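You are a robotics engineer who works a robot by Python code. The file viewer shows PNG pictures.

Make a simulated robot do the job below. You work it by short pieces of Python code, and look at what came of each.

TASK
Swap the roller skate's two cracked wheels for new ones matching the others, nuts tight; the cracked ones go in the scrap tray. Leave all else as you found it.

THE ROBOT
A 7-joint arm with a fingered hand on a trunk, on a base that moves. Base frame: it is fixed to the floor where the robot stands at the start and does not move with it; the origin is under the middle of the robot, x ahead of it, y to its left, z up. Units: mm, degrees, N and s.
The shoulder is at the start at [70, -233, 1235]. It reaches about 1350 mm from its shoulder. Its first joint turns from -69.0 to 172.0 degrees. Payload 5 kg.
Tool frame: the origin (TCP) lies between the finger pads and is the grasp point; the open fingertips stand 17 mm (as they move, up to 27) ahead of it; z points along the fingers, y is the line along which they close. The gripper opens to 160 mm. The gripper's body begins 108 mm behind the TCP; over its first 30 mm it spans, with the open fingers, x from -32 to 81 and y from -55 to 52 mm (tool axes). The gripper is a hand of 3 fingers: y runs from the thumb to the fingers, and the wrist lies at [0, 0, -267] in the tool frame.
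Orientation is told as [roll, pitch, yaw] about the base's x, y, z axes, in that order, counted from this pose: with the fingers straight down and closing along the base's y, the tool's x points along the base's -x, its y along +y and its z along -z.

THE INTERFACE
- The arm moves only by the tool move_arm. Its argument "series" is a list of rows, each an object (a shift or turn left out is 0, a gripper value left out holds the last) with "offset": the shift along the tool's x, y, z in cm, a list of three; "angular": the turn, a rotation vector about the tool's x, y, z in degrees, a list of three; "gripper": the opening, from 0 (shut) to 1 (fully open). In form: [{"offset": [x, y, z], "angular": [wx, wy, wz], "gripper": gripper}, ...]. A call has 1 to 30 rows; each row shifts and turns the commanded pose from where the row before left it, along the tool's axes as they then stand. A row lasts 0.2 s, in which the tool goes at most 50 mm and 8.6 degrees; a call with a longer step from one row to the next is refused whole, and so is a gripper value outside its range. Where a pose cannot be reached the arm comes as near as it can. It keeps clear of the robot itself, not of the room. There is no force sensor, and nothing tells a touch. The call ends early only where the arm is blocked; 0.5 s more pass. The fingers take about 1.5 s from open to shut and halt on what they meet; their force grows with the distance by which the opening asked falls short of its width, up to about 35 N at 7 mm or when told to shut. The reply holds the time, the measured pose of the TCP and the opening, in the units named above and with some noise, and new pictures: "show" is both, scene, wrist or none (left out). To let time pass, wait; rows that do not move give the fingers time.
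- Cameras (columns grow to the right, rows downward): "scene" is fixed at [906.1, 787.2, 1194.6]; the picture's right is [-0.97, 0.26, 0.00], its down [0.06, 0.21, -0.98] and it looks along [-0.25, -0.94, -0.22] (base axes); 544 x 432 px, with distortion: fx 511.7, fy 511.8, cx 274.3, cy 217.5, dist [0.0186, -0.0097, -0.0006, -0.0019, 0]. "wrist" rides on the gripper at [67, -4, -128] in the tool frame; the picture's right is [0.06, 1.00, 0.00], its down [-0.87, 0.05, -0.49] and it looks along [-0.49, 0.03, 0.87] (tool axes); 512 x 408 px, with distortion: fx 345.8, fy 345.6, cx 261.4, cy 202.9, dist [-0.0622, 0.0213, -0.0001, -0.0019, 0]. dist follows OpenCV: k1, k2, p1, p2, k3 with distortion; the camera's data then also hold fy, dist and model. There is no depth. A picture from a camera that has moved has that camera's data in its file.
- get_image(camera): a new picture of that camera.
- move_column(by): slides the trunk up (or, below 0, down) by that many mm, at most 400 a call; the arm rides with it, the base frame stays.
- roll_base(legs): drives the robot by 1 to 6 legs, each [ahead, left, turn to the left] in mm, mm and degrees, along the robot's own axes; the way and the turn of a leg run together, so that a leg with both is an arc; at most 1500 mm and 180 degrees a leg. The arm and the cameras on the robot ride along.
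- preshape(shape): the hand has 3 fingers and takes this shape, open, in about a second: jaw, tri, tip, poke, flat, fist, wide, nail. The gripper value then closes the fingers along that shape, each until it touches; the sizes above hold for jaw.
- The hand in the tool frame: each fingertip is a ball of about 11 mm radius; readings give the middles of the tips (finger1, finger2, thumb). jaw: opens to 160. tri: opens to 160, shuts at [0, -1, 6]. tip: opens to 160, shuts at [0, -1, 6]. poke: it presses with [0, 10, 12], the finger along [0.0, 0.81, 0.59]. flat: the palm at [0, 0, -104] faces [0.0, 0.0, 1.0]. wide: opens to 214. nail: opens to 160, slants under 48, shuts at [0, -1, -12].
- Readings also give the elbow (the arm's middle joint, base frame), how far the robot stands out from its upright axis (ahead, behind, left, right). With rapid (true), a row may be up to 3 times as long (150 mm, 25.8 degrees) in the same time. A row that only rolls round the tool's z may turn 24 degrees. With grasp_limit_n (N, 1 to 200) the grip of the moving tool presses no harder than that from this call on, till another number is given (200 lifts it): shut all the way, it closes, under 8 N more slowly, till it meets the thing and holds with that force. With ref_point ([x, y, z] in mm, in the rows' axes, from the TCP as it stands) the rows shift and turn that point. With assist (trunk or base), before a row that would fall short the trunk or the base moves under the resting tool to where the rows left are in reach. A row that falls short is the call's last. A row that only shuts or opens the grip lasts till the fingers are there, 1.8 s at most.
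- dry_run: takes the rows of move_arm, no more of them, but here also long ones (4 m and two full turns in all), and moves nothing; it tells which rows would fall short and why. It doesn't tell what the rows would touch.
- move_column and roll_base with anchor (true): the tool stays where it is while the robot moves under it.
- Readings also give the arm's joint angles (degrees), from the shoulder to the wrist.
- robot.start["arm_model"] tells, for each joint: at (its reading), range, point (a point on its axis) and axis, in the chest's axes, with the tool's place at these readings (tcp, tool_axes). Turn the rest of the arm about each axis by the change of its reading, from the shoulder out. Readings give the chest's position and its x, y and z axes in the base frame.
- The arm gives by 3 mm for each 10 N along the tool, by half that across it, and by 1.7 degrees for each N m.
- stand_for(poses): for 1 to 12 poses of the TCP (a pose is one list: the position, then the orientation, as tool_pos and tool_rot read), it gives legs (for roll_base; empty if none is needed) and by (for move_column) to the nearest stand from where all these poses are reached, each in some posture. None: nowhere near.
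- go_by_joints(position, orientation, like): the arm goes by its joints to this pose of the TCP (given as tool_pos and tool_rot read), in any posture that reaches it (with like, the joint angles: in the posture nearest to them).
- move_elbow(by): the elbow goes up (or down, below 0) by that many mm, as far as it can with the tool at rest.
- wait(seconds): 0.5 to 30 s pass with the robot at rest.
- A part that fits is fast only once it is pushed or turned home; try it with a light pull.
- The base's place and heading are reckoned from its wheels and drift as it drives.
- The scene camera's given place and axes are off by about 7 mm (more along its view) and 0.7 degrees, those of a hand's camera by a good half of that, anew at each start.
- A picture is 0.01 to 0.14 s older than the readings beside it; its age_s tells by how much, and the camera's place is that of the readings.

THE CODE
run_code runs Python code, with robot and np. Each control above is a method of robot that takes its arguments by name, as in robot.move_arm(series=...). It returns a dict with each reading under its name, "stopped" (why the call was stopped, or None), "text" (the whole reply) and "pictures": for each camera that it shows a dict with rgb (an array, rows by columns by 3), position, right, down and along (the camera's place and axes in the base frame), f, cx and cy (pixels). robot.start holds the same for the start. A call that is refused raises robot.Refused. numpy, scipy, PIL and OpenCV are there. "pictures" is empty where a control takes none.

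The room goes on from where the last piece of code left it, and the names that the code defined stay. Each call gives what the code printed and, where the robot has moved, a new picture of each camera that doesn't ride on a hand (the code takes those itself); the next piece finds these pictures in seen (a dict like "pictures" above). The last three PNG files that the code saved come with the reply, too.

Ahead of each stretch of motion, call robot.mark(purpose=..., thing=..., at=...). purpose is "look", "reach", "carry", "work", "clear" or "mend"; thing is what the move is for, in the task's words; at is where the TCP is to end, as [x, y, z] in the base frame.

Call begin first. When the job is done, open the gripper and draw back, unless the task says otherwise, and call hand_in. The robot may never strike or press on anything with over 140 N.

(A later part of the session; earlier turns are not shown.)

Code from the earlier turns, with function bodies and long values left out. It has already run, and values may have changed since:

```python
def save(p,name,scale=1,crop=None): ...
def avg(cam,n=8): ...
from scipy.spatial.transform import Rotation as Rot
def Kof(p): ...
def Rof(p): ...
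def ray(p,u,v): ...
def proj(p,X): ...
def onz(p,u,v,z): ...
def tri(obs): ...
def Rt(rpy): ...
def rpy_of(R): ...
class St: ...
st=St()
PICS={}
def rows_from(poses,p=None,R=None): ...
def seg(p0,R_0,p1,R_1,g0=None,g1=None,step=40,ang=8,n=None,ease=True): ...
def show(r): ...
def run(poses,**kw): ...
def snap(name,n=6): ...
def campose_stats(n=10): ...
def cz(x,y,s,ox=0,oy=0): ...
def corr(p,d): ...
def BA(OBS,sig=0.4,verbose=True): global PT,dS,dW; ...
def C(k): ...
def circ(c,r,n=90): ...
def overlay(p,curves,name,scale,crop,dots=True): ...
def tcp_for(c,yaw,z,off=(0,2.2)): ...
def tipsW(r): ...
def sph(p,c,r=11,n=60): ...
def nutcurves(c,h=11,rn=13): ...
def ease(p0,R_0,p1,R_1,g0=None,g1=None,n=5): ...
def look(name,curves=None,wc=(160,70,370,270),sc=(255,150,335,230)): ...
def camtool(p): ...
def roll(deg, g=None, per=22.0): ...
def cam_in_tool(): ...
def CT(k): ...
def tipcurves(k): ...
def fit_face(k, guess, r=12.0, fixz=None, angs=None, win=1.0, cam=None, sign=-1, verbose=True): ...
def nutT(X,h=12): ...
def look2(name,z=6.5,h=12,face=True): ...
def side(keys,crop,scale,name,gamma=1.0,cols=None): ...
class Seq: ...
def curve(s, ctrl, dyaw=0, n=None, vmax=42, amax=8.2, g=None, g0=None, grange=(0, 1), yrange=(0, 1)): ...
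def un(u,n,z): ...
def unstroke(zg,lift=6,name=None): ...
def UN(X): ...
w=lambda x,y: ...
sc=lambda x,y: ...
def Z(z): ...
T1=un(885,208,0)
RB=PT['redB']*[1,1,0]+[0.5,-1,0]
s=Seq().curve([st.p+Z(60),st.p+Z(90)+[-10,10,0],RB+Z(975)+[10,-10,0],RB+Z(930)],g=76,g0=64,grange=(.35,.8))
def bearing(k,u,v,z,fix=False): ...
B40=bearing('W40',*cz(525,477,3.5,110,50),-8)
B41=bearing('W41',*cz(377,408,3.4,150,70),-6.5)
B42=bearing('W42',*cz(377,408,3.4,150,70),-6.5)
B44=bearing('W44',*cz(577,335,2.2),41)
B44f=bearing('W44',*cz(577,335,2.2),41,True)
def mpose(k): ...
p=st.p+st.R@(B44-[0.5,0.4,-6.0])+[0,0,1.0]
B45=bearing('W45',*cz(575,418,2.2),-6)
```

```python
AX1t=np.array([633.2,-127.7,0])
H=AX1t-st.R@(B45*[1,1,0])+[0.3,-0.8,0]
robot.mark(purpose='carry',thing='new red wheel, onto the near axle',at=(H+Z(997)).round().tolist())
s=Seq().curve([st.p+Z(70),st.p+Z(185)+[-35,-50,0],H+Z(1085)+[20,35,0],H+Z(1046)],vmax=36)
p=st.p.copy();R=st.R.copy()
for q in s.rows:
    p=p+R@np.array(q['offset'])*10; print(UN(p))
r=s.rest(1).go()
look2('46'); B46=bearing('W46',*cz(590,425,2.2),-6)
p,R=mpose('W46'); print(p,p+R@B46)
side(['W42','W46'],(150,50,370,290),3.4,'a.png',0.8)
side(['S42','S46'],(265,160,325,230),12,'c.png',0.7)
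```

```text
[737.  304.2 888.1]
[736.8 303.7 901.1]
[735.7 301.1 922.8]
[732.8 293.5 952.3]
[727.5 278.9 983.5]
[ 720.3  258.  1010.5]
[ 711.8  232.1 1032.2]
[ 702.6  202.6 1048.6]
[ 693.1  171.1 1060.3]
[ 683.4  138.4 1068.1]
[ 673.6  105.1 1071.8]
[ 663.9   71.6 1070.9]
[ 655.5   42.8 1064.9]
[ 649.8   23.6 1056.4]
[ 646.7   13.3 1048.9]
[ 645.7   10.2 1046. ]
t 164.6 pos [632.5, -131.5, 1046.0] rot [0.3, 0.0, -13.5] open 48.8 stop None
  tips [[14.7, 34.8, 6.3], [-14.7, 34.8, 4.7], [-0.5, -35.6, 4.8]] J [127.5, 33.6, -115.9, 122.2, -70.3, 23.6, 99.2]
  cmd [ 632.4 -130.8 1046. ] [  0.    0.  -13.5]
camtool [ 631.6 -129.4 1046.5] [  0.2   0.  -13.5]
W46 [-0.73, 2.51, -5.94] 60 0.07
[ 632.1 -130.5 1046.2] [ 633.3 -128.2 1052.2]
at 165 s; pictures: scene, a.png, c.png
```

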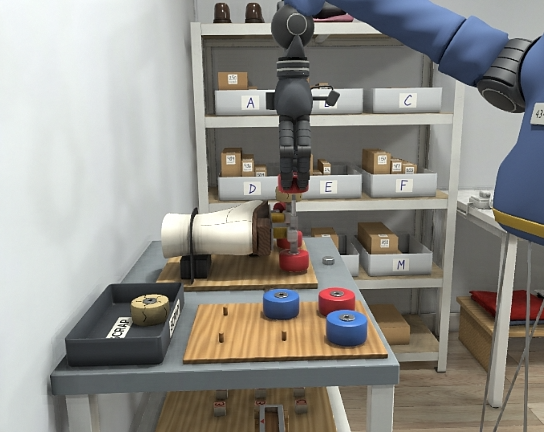

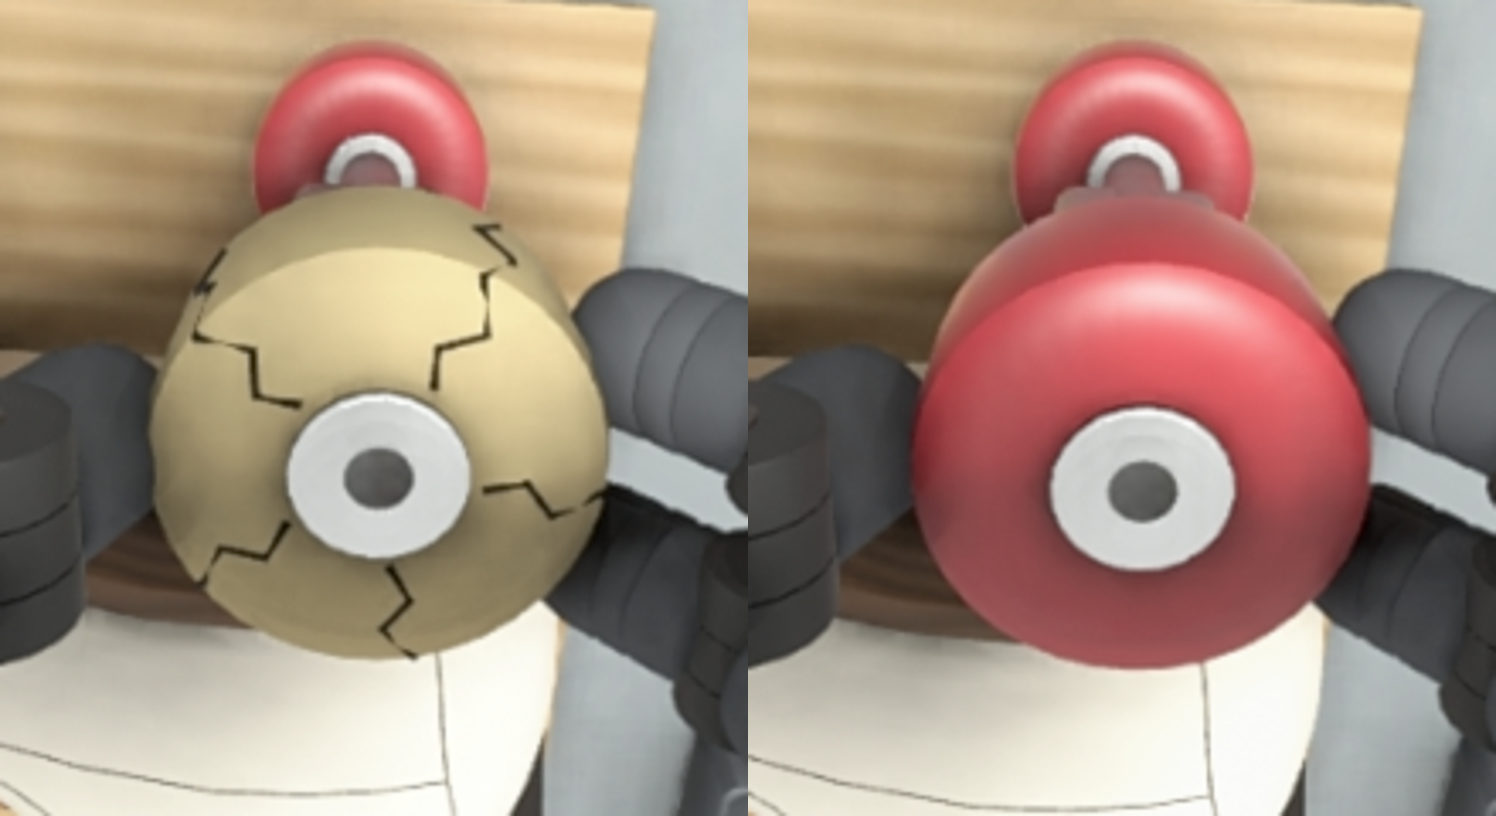

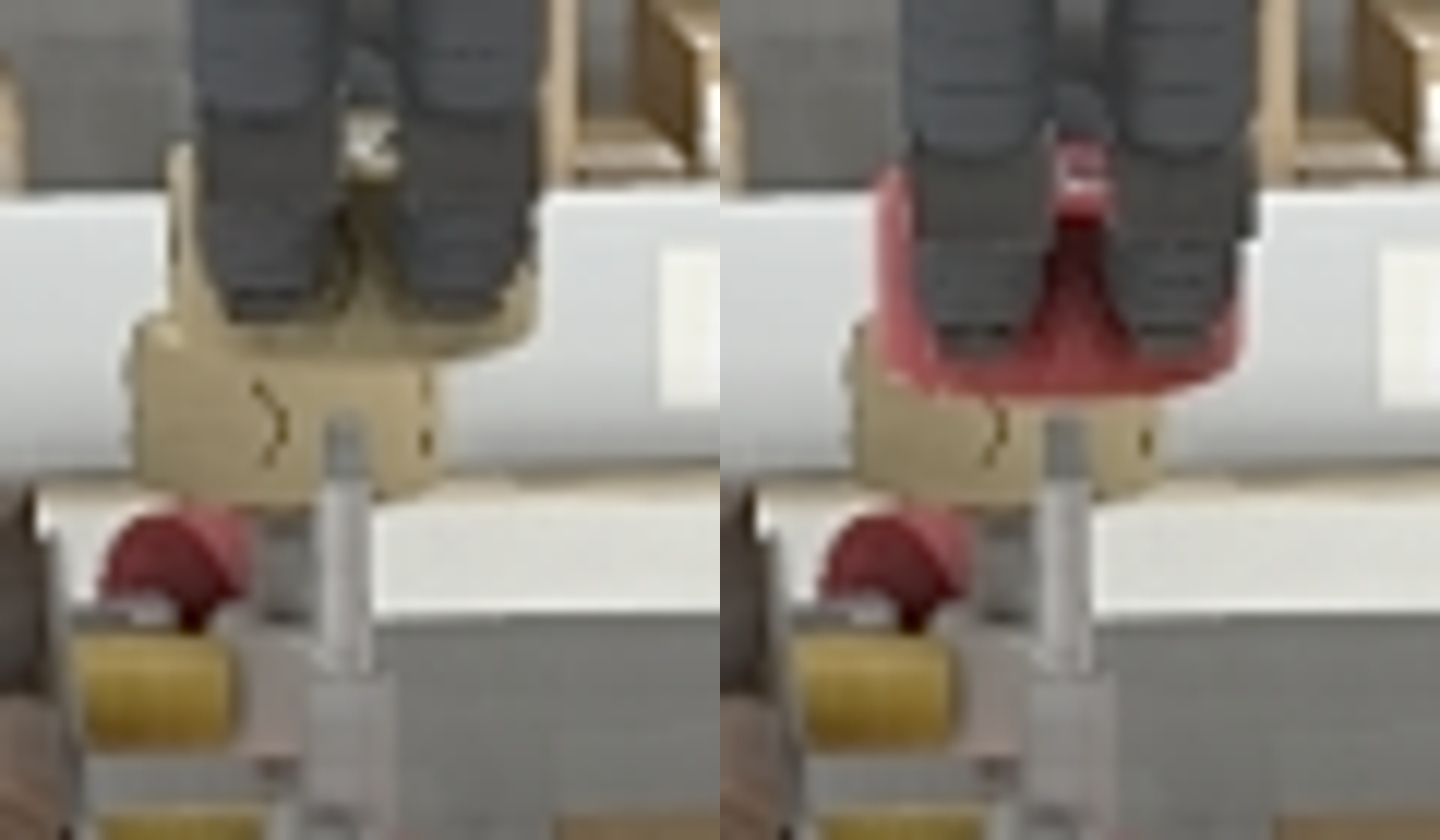

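```python
a=onz(CT('W41'),*cz(375,165,3.4,150,70),100); b=onz(CT('W46'),*cz(385.7,165,3.4,150,50),148); c_=onz(CT('W42'),*cz(371,165,3.4,150,50),154); d_=onz(CT('W40'),*cz(527,222,3.5,110,50),98)
print(a[1]-B41[1], d_[1]-B40[1], b[1]-B46[1], c_[1]-B42[1])
```

```text
-0.7047889652195735 -0.11469419799771141 -0.6171350450278728 -1.99447574446056
at 165 s; pictures: none, as the robot has not moved
```

```python
r=Seq().to([st.p[0],st.p[1],1032],n=4).go()
look2('47'); B47=bearing('W47',*cz(590,425,2.2),-6)
p,R=mpose('W47'); print(p,p+R@B47)
side(['W46','W47'],(150,50,370,290),3.4,'a.png',0.8)
side(['S46','S47'],(265,160,325,230),12,'c.png',0.7)
```

```text
t 165.6 pos [631.8, -130.0, 1032.3] rot [0.3, 0.0, -13.5] open 48.8 stop None
  tips [[14.7, 34.8, 6.3], [-14.7, 34.8, 4.7], [-0.5, -35.6, 4.8]] J [126.4, 33.6, -116.2, 122.5, -69.9, 22.3, 99.5]
  cmd [ 632.4 -130.8 1032. ] [  0.    0.  -13.5]
camtool [ 631.1 -129.8 1032.2] [  0.1   0.1 -13.5]
W47 [-0.79, 2.56, -5.86] 60 0.07
[ 631.4 -129.9 1032.3] [ 632.8 -127.6 1038.1]
at 166 s; pictures: scene, a.png, c.png
```

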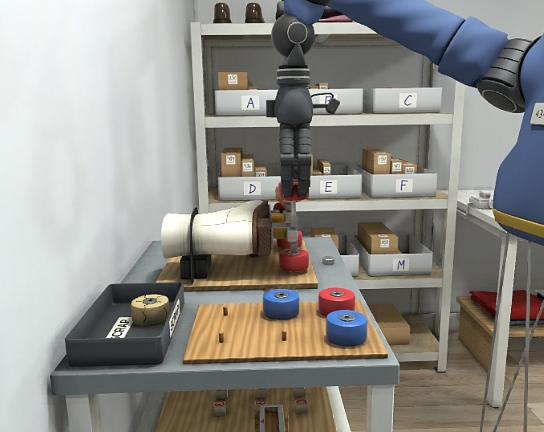

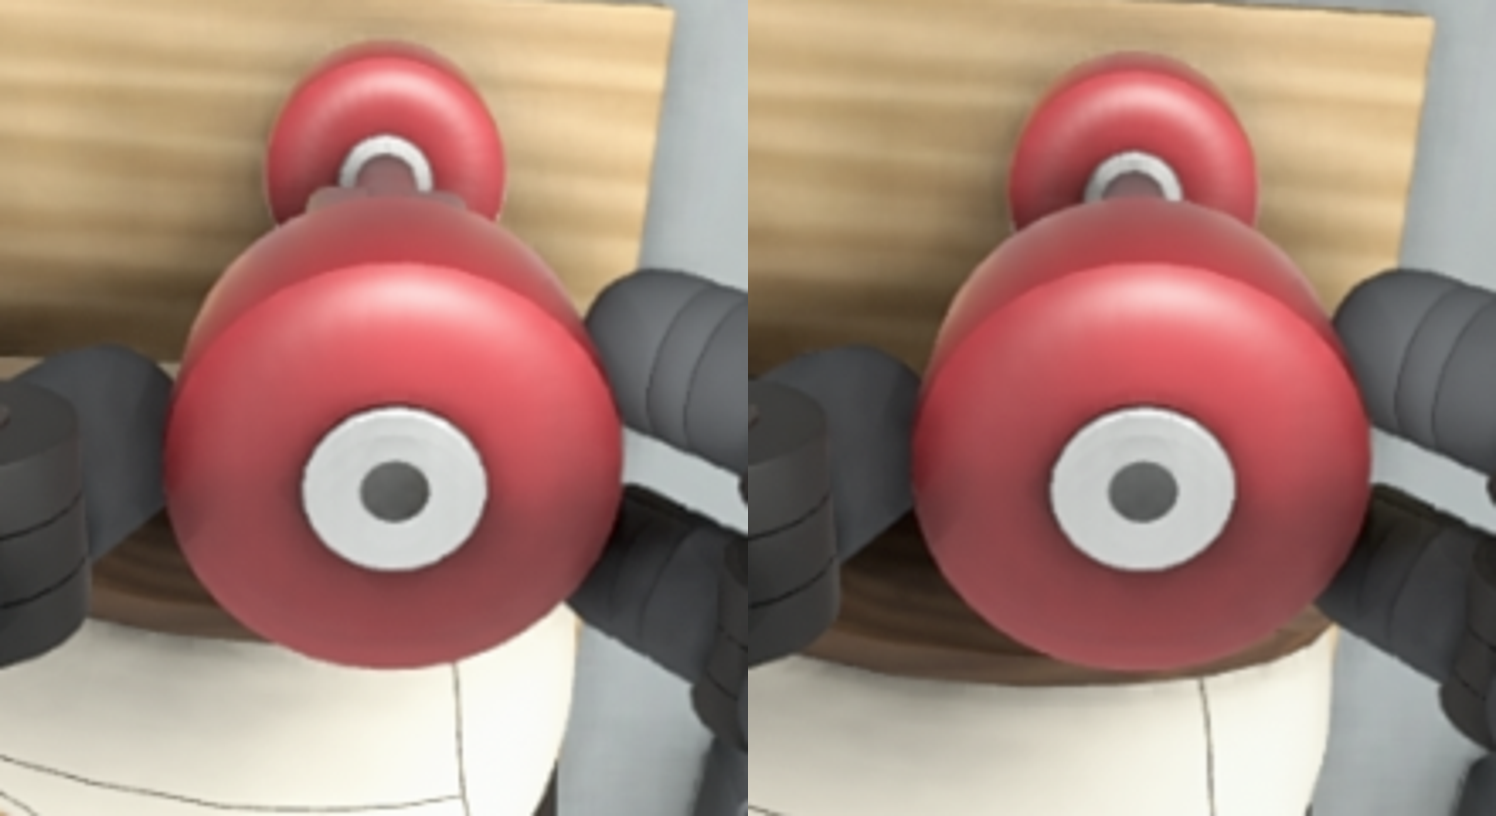

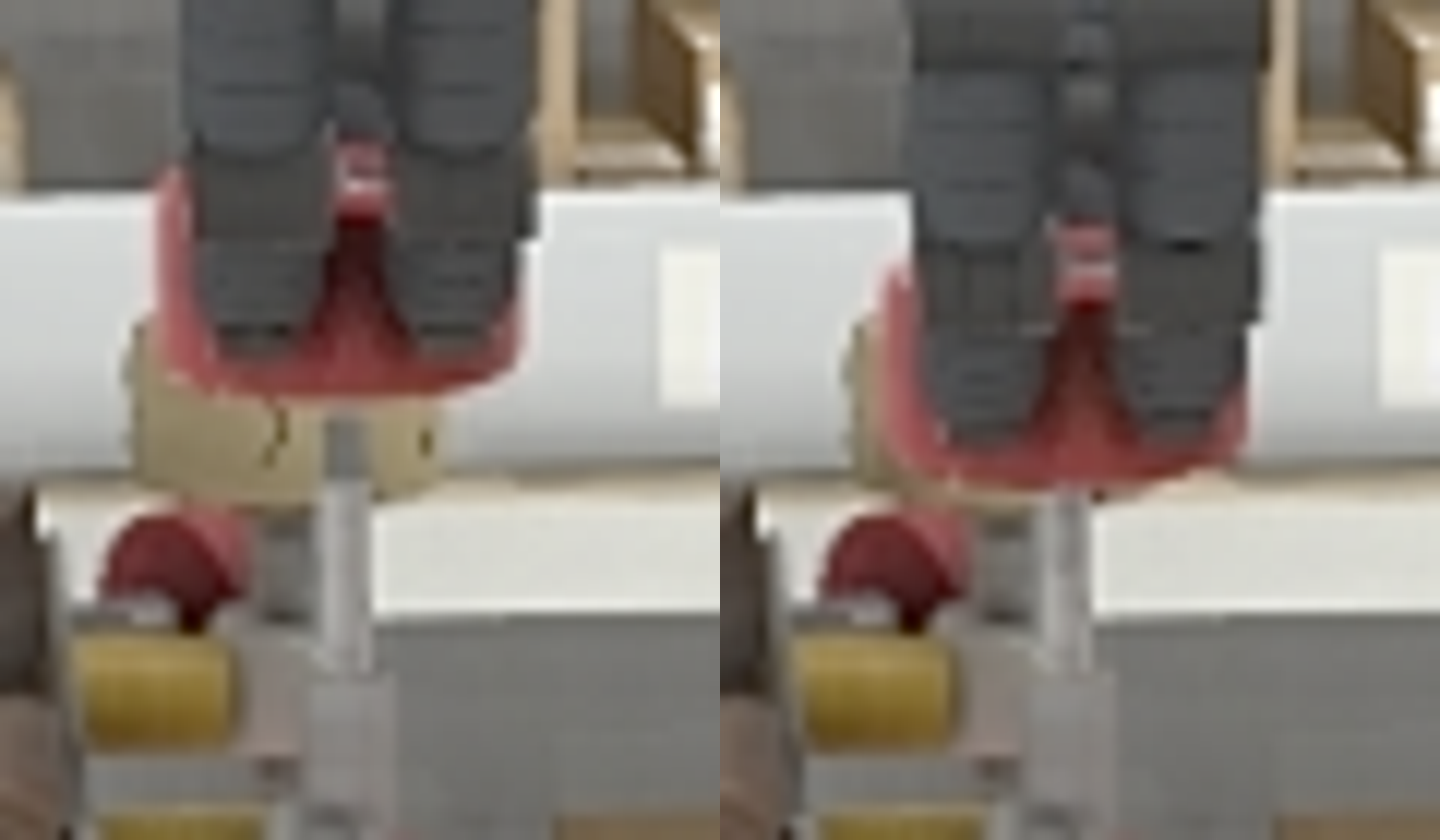

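```python
r=Seq().to([st.p[0],st.p[1],994.5],n=6).go()
snap('W48'); B48=bearing('W48',*cz(590,425,2.2),-6); p,R=mpose('W48'); print(p,p+R@B48)
if p[2]<1000:
    robot.mark(purpose='clear',thing='new red wheel on the near axle',at=[632,-131,1050])
    r=Seq().grip(76).go()
look2('49'); B49=bearing('W49',*cz(590,425,2.2),-8); p,R=mpose('W49'); print(p,p+R@B49)
side(['W40','W49'],(150,50,370,290),3.4,'a.png',0.8)
side(['S40','S49'],(265,160,325,230),12,'c.png',0.7)
```

```text
t 167.0 pos [631.6, -129.3, 996.6] rot [0.3, 0.0, -13.5] open 49.3 stop None
  tips [[15.0, 33.3, 6.2], [-14.7, 34.8, 4.7], [-0.5, -35.6, 4.8]] J [123.6, 33.2, -117.3, 122.8, -68.5, 18.9, 100.0]
  cmd [ 632.4 -130.8  994.5] [  0.    0.  -13.5]
W48 [-0.78, 2.2, -6.31] 60 0.05
[ 631.9 -129.1  996.9] [ 633.2 -127.2 1003.2]
t 168.2 pos [633.4, -129.5, 995.8] rot [0.3, 0.0, -13.5] open 75.5 stop None
  tips [[14.5, 47.4, 6.5], [-14.5, 47.6, 6.0], [-0.1, -50.0, 4.4]] J [123.5, 33.2, -117.4, 122.8, -68.4, 18.7, 100.0]
  cmd [ 632.4 -130.8  994.5] [  0.    0.  -13.5]
camtool [ 632.2 -128.3  995.3] [  0.1   0.1 -13.5]
W49 [0.21, 1.74, -8.84] 60 0.04
[ 632.8 -128.9  995.6] [ 633.  -127.2 1004.4]
at 168 s; pictures: scene, a.png, c.png
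```

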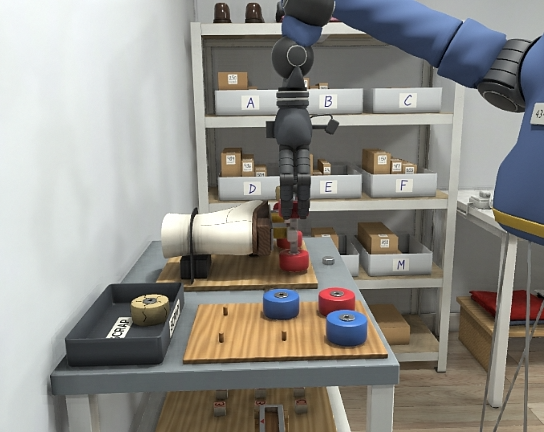

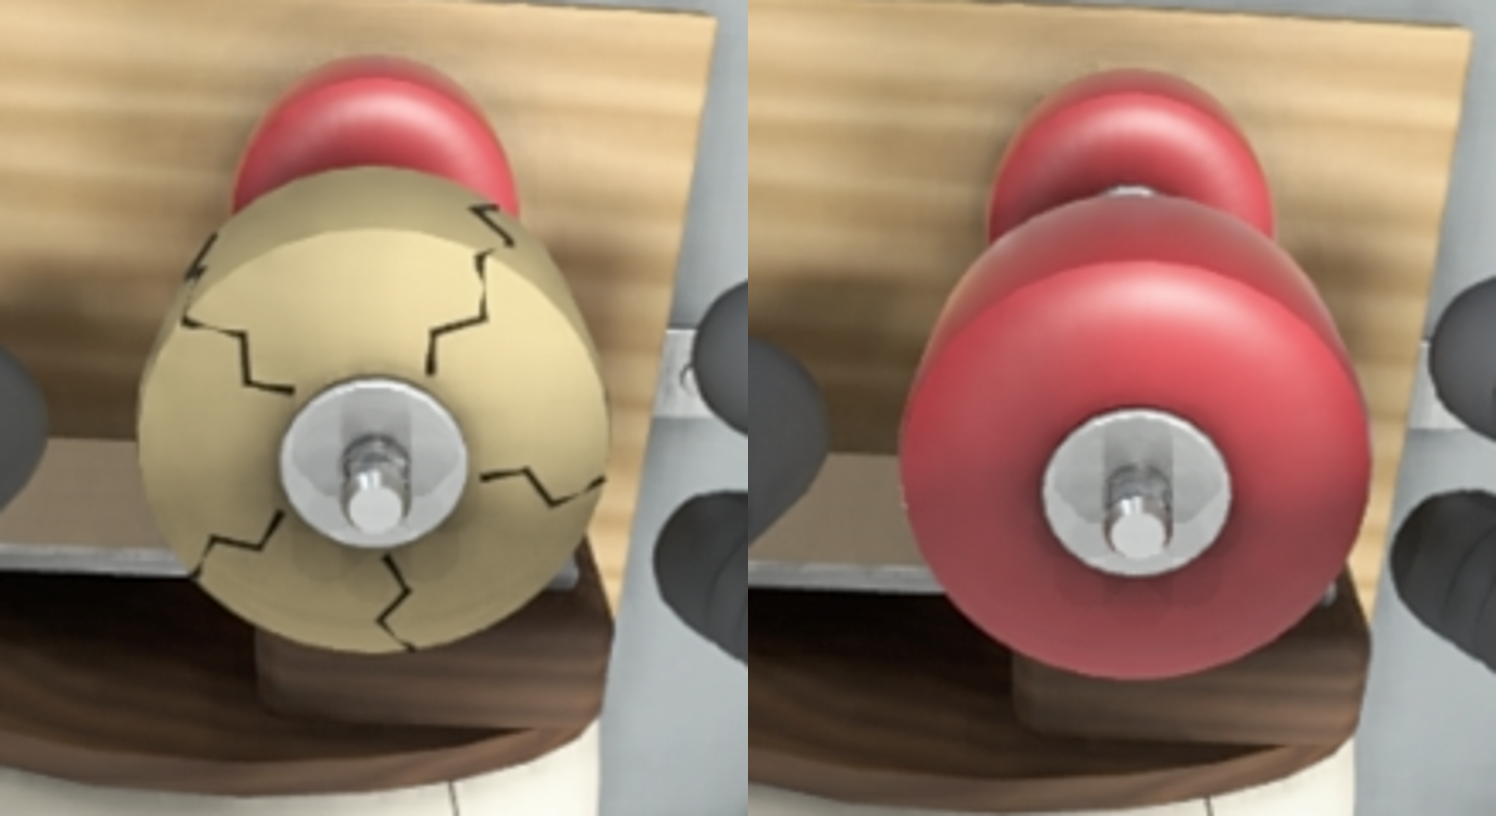

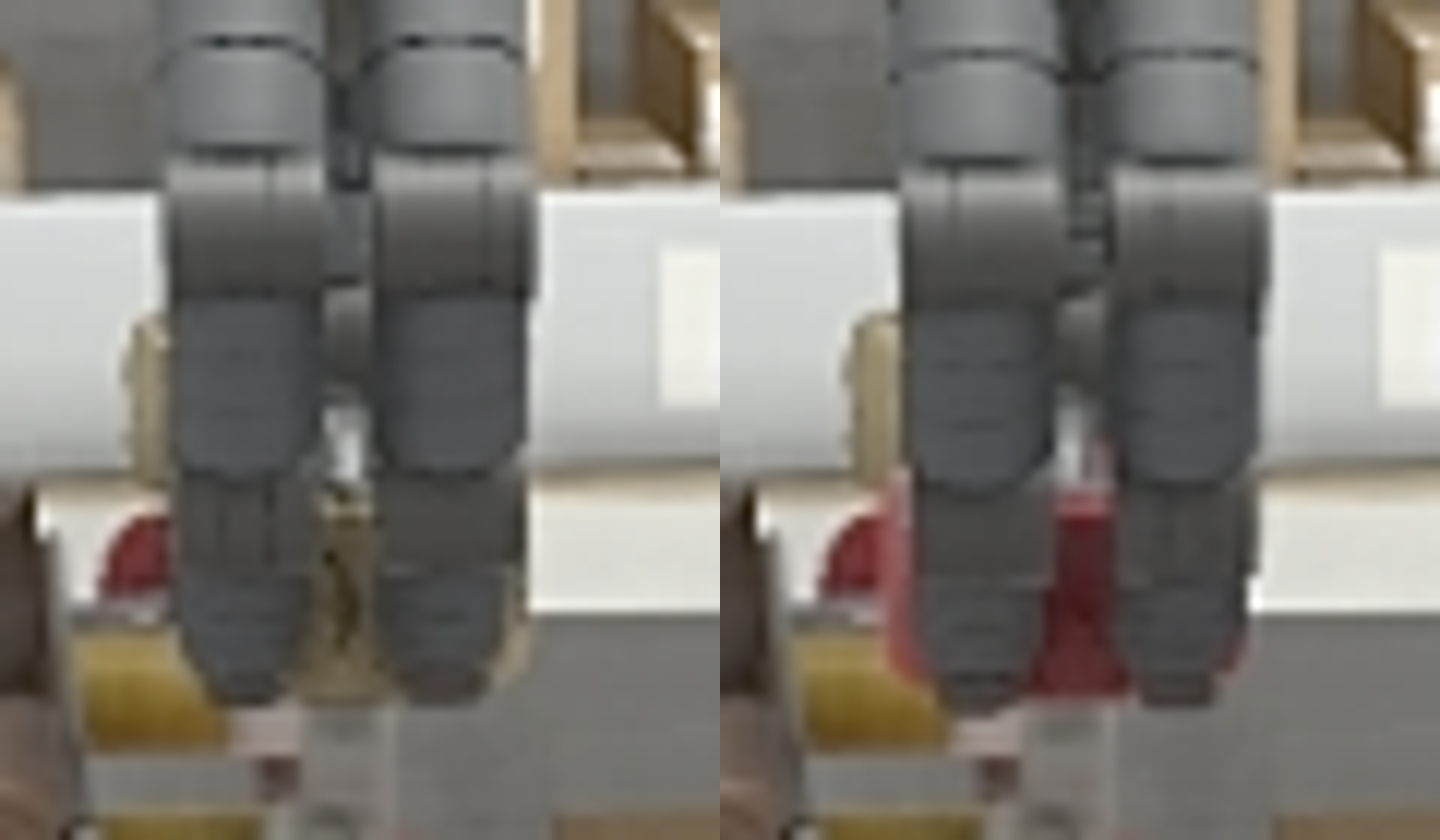

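```python
G2=np.array([599.0,-281.3,0])
robot.mark(purpose='reach',thing='far cracked wheel',at=(G2+Z(998)).round().tolist())
s=Seq().curve([st.p+Z(45),st.p+Z(68)+[-4,-18,0],G2+Z(1062)+[4,18,0],G2+Z(1040),G2+Z(999.5)],vmax=32)
p=st.p.copy();R=st.R.copy()
for q in s.rows:
    p=p+R@np.array(q['offset'])*10; print(UN(p))
r=s.go()
look2('50'); B50=bearing('W50',*cz(580,420,2.2),-6); p,R=mpose('W50'); print(p,p+R@B50)
side(['W49','W50'],(150,50,370,290),3.4,'a.png',0.8)
side(['S50'],(245,150,345,240),9,'c.png',0.7)
```

```text
[645.7  10.1 999.8]
[ 645.7    9.3 1015.6]
[ 645.7    2.4 1040.6]
[ 645.8  -21.2 1056.2]
[ 645.8  -50.  1060.3]
[ 645.9  -79.1 1060.5]
[ 645.9 -108.  1057.2]
[ 645.9 -133.7 1044.7]
[ 645.9 -142.8 1020.6]
[ 645.9 -143.9 1004.8]
[ 645.9 -144.   999.5]
t 170.9 pos [598.1, -280.3, 999.9] rot [0.3, 0.0, -13.5] open 75.6 stop None
  tips [[14.5, 47.4, 6.5], [-14.5, 47.6, 6.0], [-0.1, -50.0, 4.4]] J [129.3, 49.2, -123.7, 128.3, -72.8, 17.6, 87.9]
  cmd [ 599.  -281.3  999.5] [  0.    0.  -13.5]
camtool [ 597.6 -279.3 1000.1] [  0.2   0.  -13.5]
W50 [-0.54, 0.44, -3.89] 60 0.06
[ 597.9 -279.8 1000. ] [ 598.5 -279.5 1003.9]
at 171 s; pictures: scene, a.png, c.png
```

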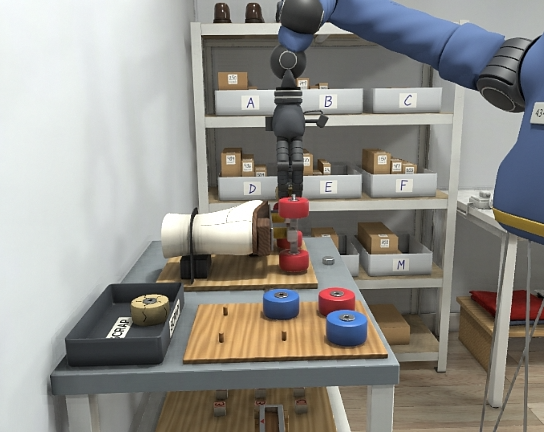

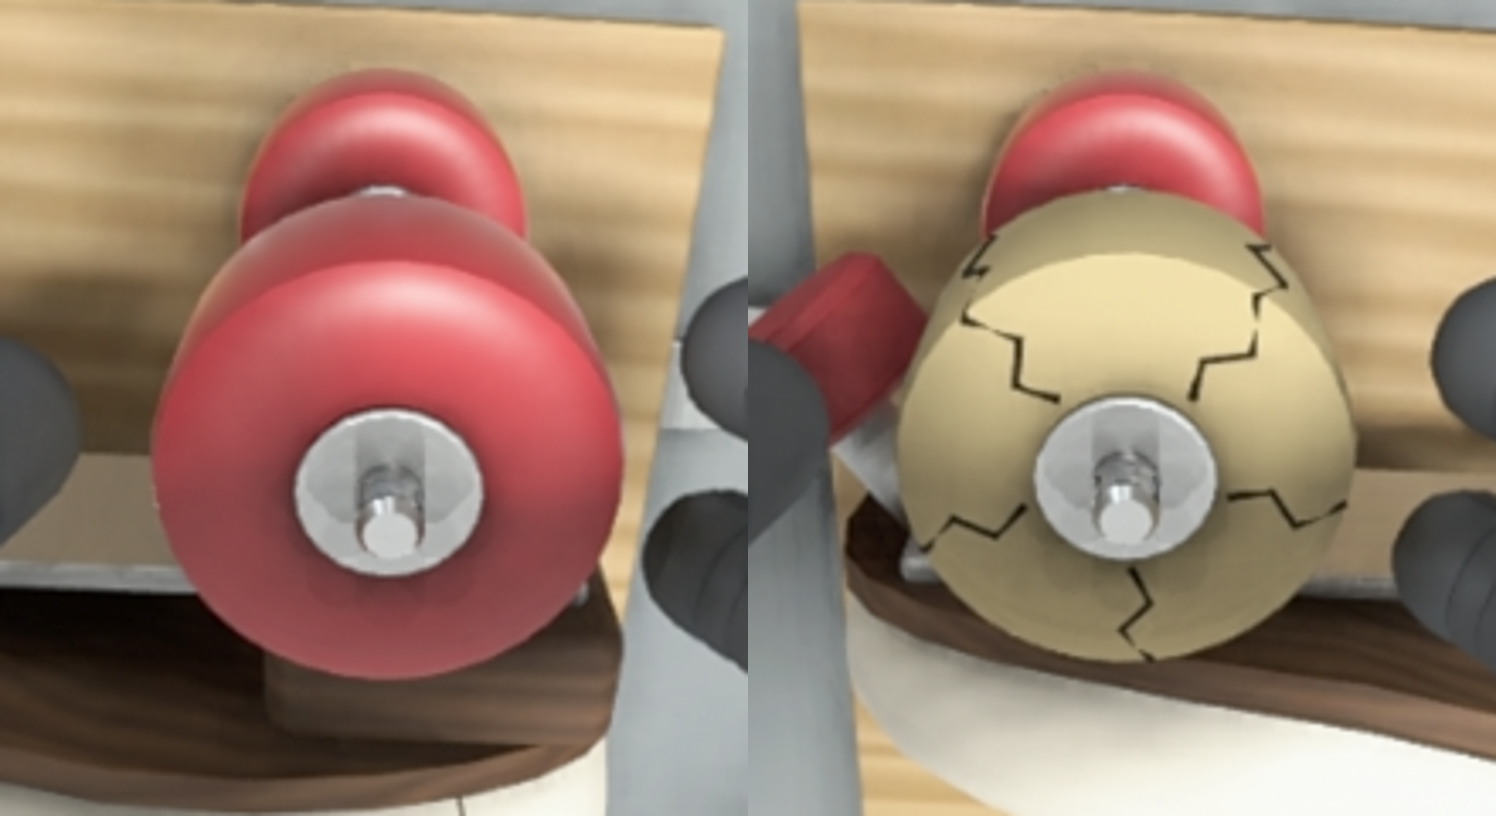

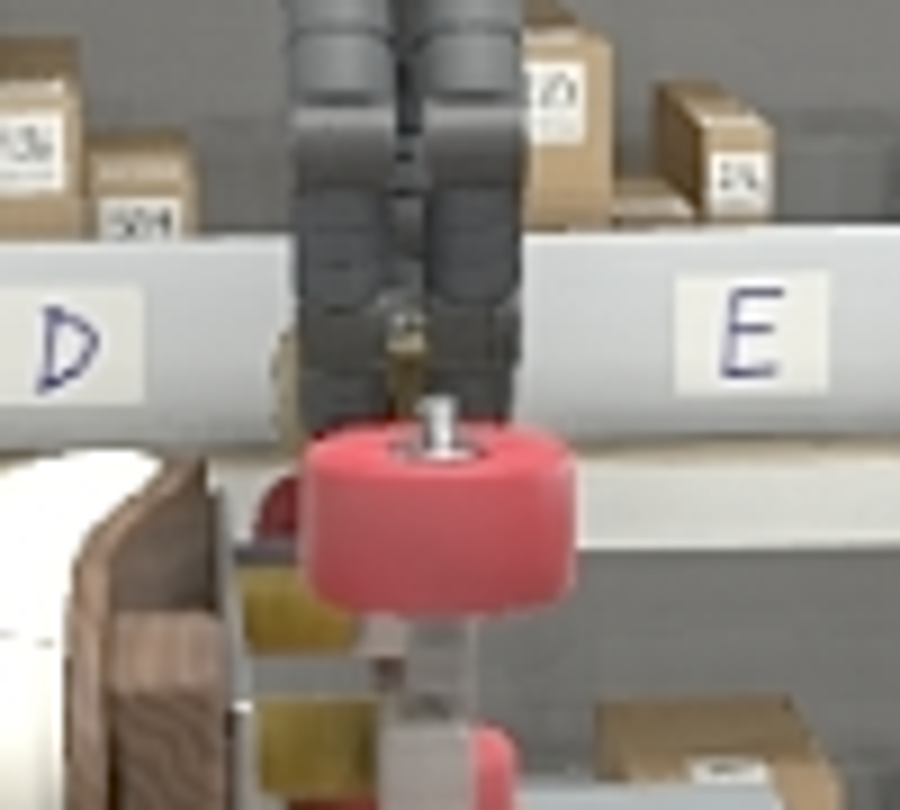

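```python
print('wheel in tray',UN(onz(C('W44'),*cz(280,728,2.2),886.5)),[UN(onz(C('W44'),*cz(*q,2.2),888.5)) for q in [(695,668),(660,880),(400,657),(400,878)]])
r=Seq().to(st.p+st.R@np.array([-0.5,0,1.2]),n=2,g=66).grip(0).rest(2).go()
snap('W51'); B51=bearing('W51',*cz(580,420,2.2),-6); p,R=mpose('W51'); print(p,p+R@B51)
T2=un(904,273,0)
robot.mark(purpose='carry',thing='far cracked wheel, to the scrap tray',at=(T2+Z(881)).round().tolist())
r=Seq().dz(54,n=6).go()
look2('52');B52=bearing('W52',*cz(580,420,2.2),-6); p,R=mpose('W52'); print(p,p+R@B52)
side(['W51','W52'],(150,50,370,290),3.4,'a.png',0.8)
side(['S52'],(245,140,345,240),9,'c.png',0.6)
```

```text
wheel in tray [884.7 211.  886.5] [array([847.2, 349. , 888.5]), array([965.8, 350.5, 888.5]), array([846.6, 255.3, 888.5]), array([969.1, 246.5, 888.5])]
t 172.8 pos [599.6, -280.7, 998.2] rot [0.3, 0.0, -13.5] open 49.5 stop None
  tips [[15.0, 33.0, 5.8], [-15.6, 31.8, 6.0], [-0.3, -36.6, 3.5]] J [129.1, 49.3, -123.8, 128.3, -72.8, 17.3, 87.7]
  cmd [ 599.5 -281.4  998.3] [  0.    0.  -13.5]
W51 [0.84, 0.47, -7.01] 60 0.06
[ 598.7 -280.7  997.9] [ 598.  -280.1 1004.9]
t 174.6 pos [598.8, -281.9, 1053.2] rot [0.3, 0.0, -13.5] open 49.3 stop None
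  tips [[15.0, 33.0, 5.8], [-15.6, 31.8, 6.0], [-0.3, -36.6, 3.5]] J [133.7, 49.2, -122.0, 127.3, -75.8, 23.1, 86.6]
  cmd [ 599.5 -281.4 1052.3] [  0.    0.  -13.5]
camtool [ 597.  -281.6 1052.3] [  0.1   0.1 -13.4]
W52 [0.8, 0.64, -6.8] 60 0.06
[ 597.9 -281.7 1052.7] [ 597.3 -281.  1059.5]
at 175 s; pictures: scene, a.png, c.png
```

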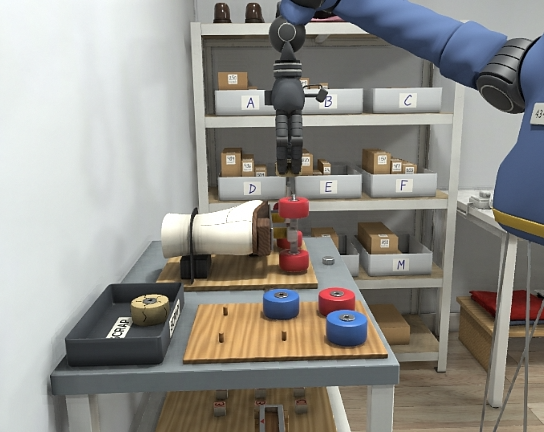

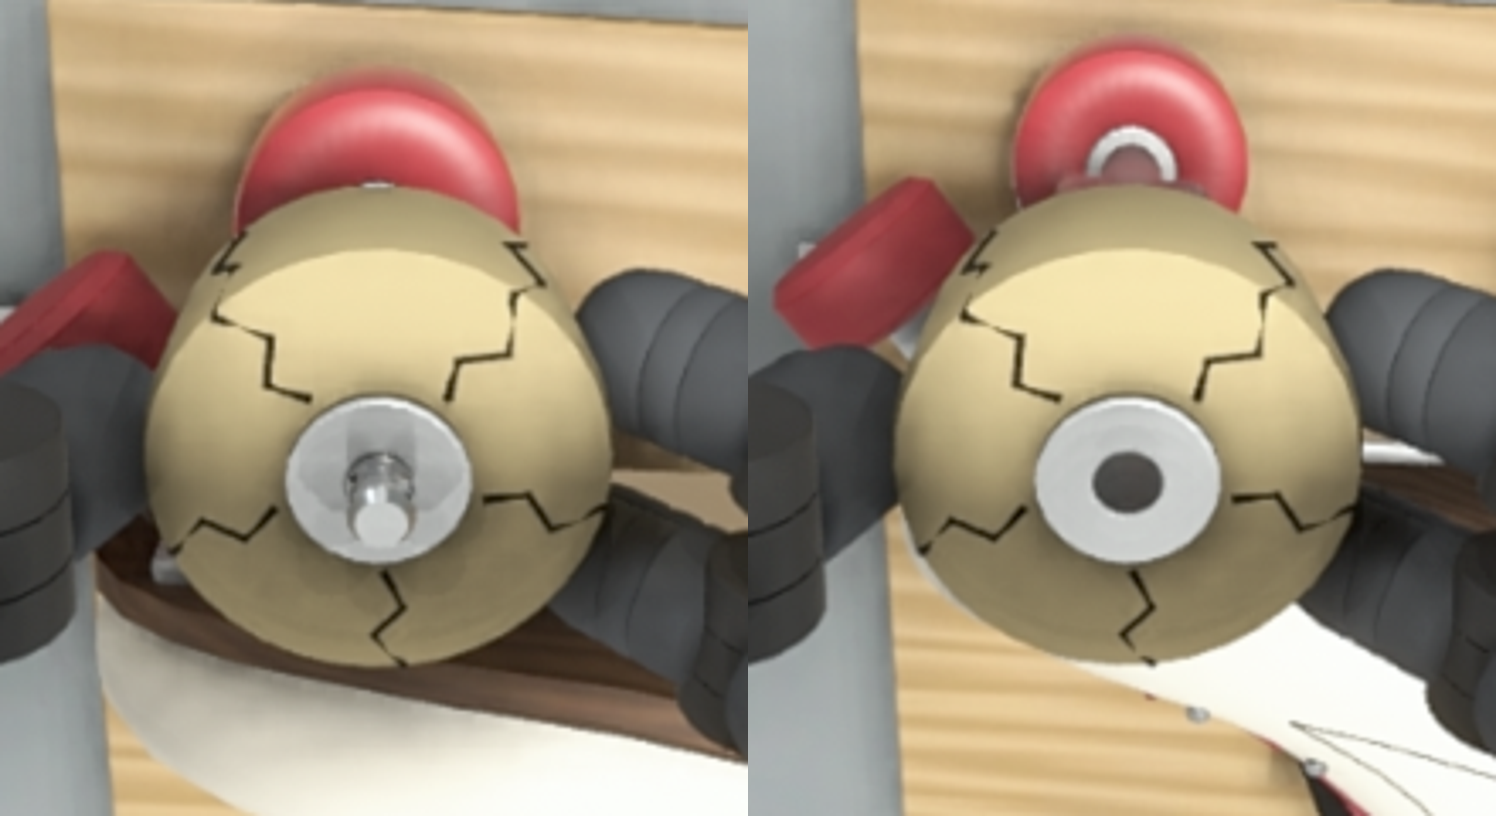

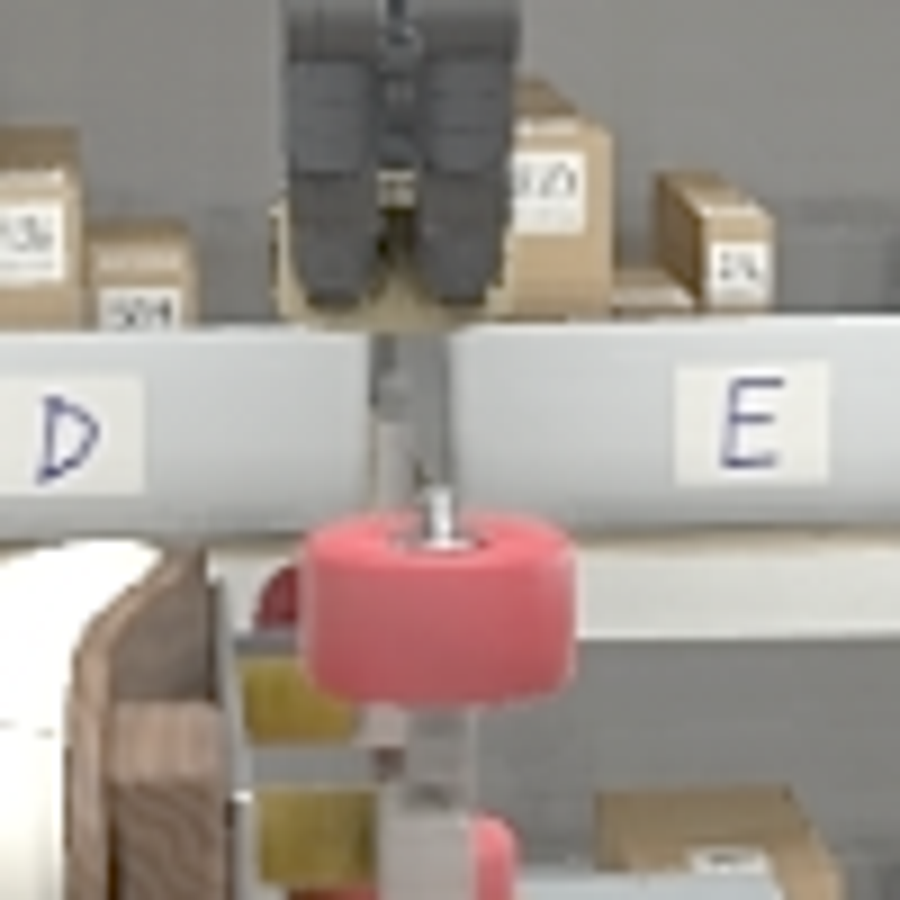

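```python
T2=un(903,276,0)
s=Seq().curve([st.p+[45,55,18],T2+Z(1075)+[-70,-50,0],T2+Z(985),T2+Z(880)],dyaw=30,yrange=(0,.7))
p=st.p.copy();R=st.R.copy()
for q in s.rows:
    p=p+R@np.array(q['offset'])*10;R=R@Rot.from_rotvec(q['angular'],degrees=True).as_matrix(); print(UN(p),rpy_of(R)[2].round(0))
d=robot.dry_run(series=s.rows)['text']; print(d)
if d.startswith('every row'):
    r=s.go()
    look2('53')
    side(['W53'],(0,0,512,408),2.2,'a.png',0.7)
    side(['S53'],(45,200,245,380),5,'c.png',0.6)
```

```text
[ 648.2 -140.5 1053.2] -13.0
[ 653.6 -130.1 1055.7] -12.0
[ 662.8 -112.6 1058.9] -10.0
[ 676.   -88.2 1062.2] -7.0
[ 693.4  -56.8 1064.9] -4.0
[ 713.   -22.1 1066.3] -1.0
[ 732.9   12.6 1066.5] 2.0
[ 753.    47.1 1065.3] 4.0
[ 773.3   81.5 1062.8] 7.0
[ 793.8  115.5 1058.8] 10.0
[ 814.6  149.1 1052.7] 13.0
[ 835.5  181.9 1043.5] 15.0
[ 856.2  213.  1029.4] 16.0
[ 875.4  240.3 1007.7] 17.0
[890.4 260.3 976.7] 17.0
[898.5 270.6 943.4] 17.0
[901.8 274.5 915.9] 17.0
[902.9 275.8 896. ] 17.0
[903.1 276.  884. ] 17.0
[903.1 276.  880. ] 17.0
every row is in reach
fingertips at the last pose, as now bent (base frame): [[917.0, 101.0, 875.0], [946.0, 110.0, 875.0], [951.0, 38.0, 877.0]]
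t 179.0 pos [941.0, 75.2, 878.7] rot [0.4, -0.2, 16.7] open 49.2 stop None
  tips [[15.0, 33.0, 5.8], [-15.6, 31.8, 6.0], [-0.3, -36.6, 3.5]] J [106.9, -0.6, -126.9, 63.1, -62.8, 31.1, 49.3]
  cmd [941.5  72.5 880. ] [ 0.   0.  16.5]
camtool [939.8  76.  879. ] [ 0.3 -0.1 16.7]
at 179 s; pictures: scene, a.png, c.png
```

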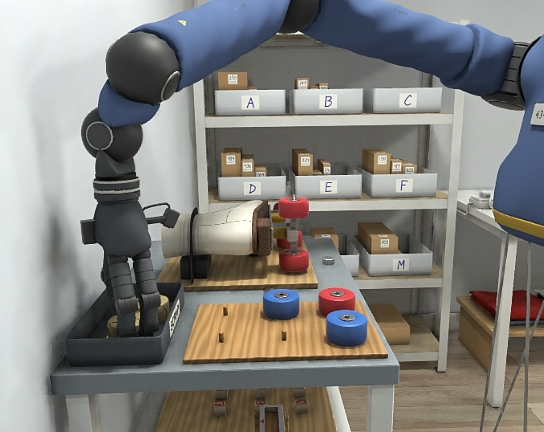

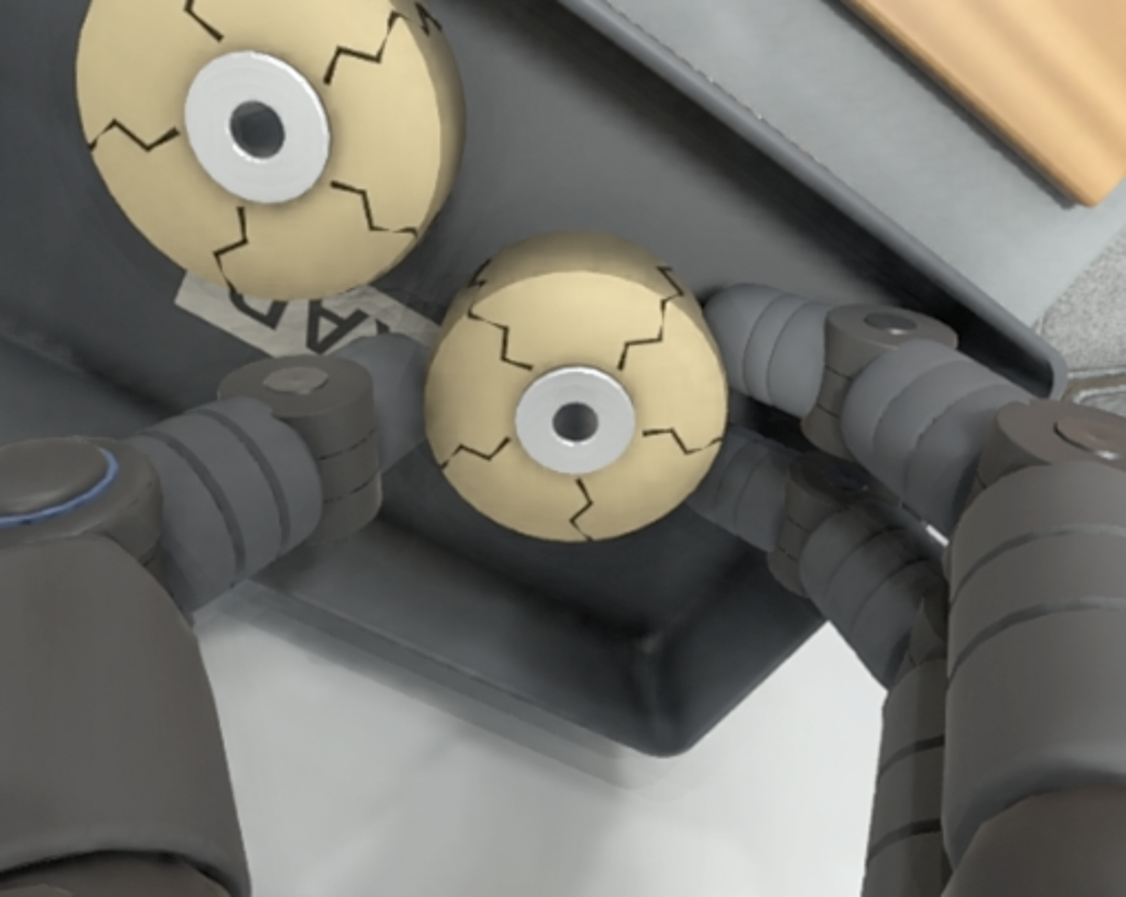

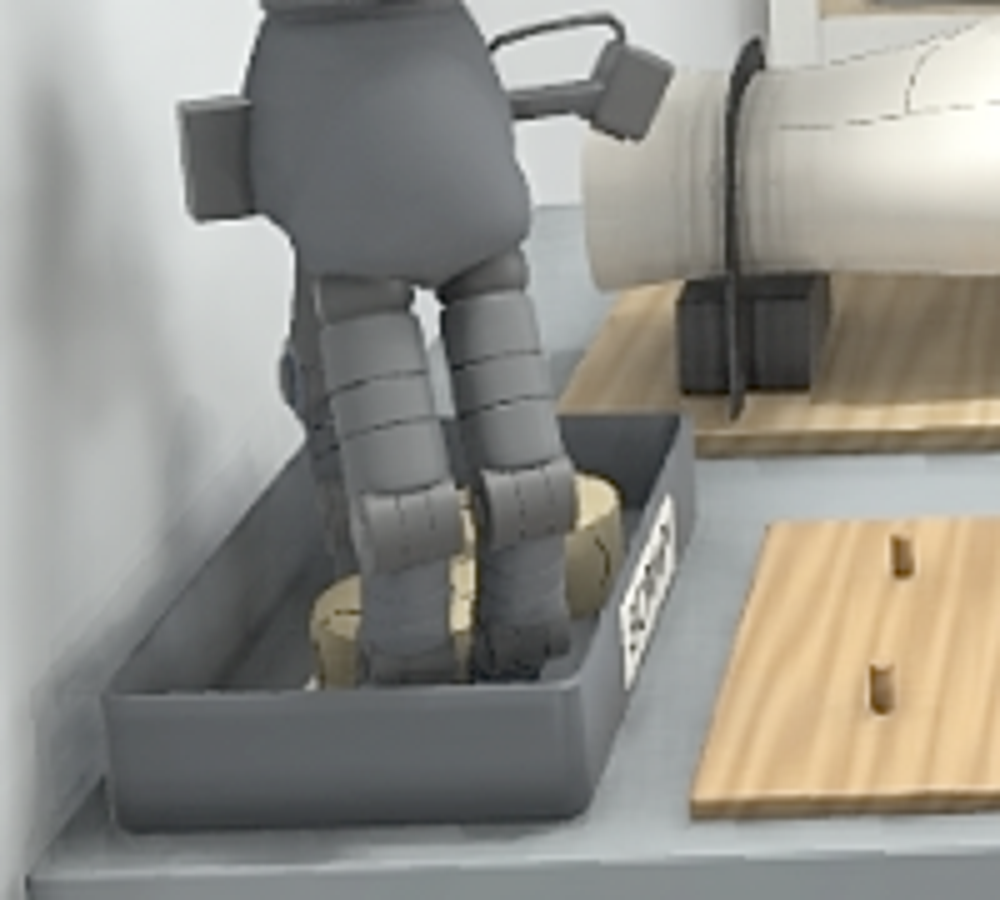

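```python
robot.mark(purpose='clear',thing='far cracked wheel',at=(T2+Z(950)).round().tolist())
r=Seq().dz(-1).grip(61).go()
RA=PT['redA']*[1,1,0]+[1,0.5,0]
robot.mark(purpose='reach',thing='second new red wheel',at=(RA+Z(883)).round().tolist())
s=Seq().curve([st.p+Z(65),st.p+Z(105)+[-25,0,0],RA+Z(985)+[35,0,0],RA+Z(928)],dyaw=19.5,yrange=(.2,.9),g=72,g0=61,grange=(.35,.8))
r=s.go()
look2('54')
k='W54'; uv=proj(C(k),PT['redA']-Z(1))[0]; B54=bearing(k,*uv,39); p,R=mpose(k); print(p,p+R@B54)
side(['W54'],(0,0,512,408),2.2,'a.png',0.7)
side(['S54'],(45,200,400,380),3.5,'c.png',0.6)
```

```text
t 180.5 pos [940.8, 75.4, 877.2] rot [0.4, -0.2, 16.7] open 60.6 stop None
  tips [[15.1, 40.0, 6.1], [-14.5, 40.2, 6.1], [-0.1, -41.9, 3.8]] J [106.8, -0.6, -127.0, 63.1, -62.7, 31.0, 49.2]
  cmd [941.5  72.5 879. ] [ 0.   0.  16.5]
t 183.5 pos [622.3, 77.3, 929.1] rot [0.2, -0.1, 36.2] open 71.4 stop None
  tips [[15.0, 46.4, 4.9], [-15.7, 45.7, 5.6], [0.4, -47.2, 3.5]] J [117.0, 11.3, -115.6, 114.7, -61.1, 15.9, 65.4]
  cmd [624.1  76.  928. ] [ 0.  0. 36.]
camtool [622.5  76.9 929.1] [ 0.2 -0.1 36. ]
W54 [-0.53, -1.95, 39.31] 60 0.07
[622.4  77.1 929.1] [623.9  76.  889.8]
at 184 s; pictures: scene, a.png, c.png
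```

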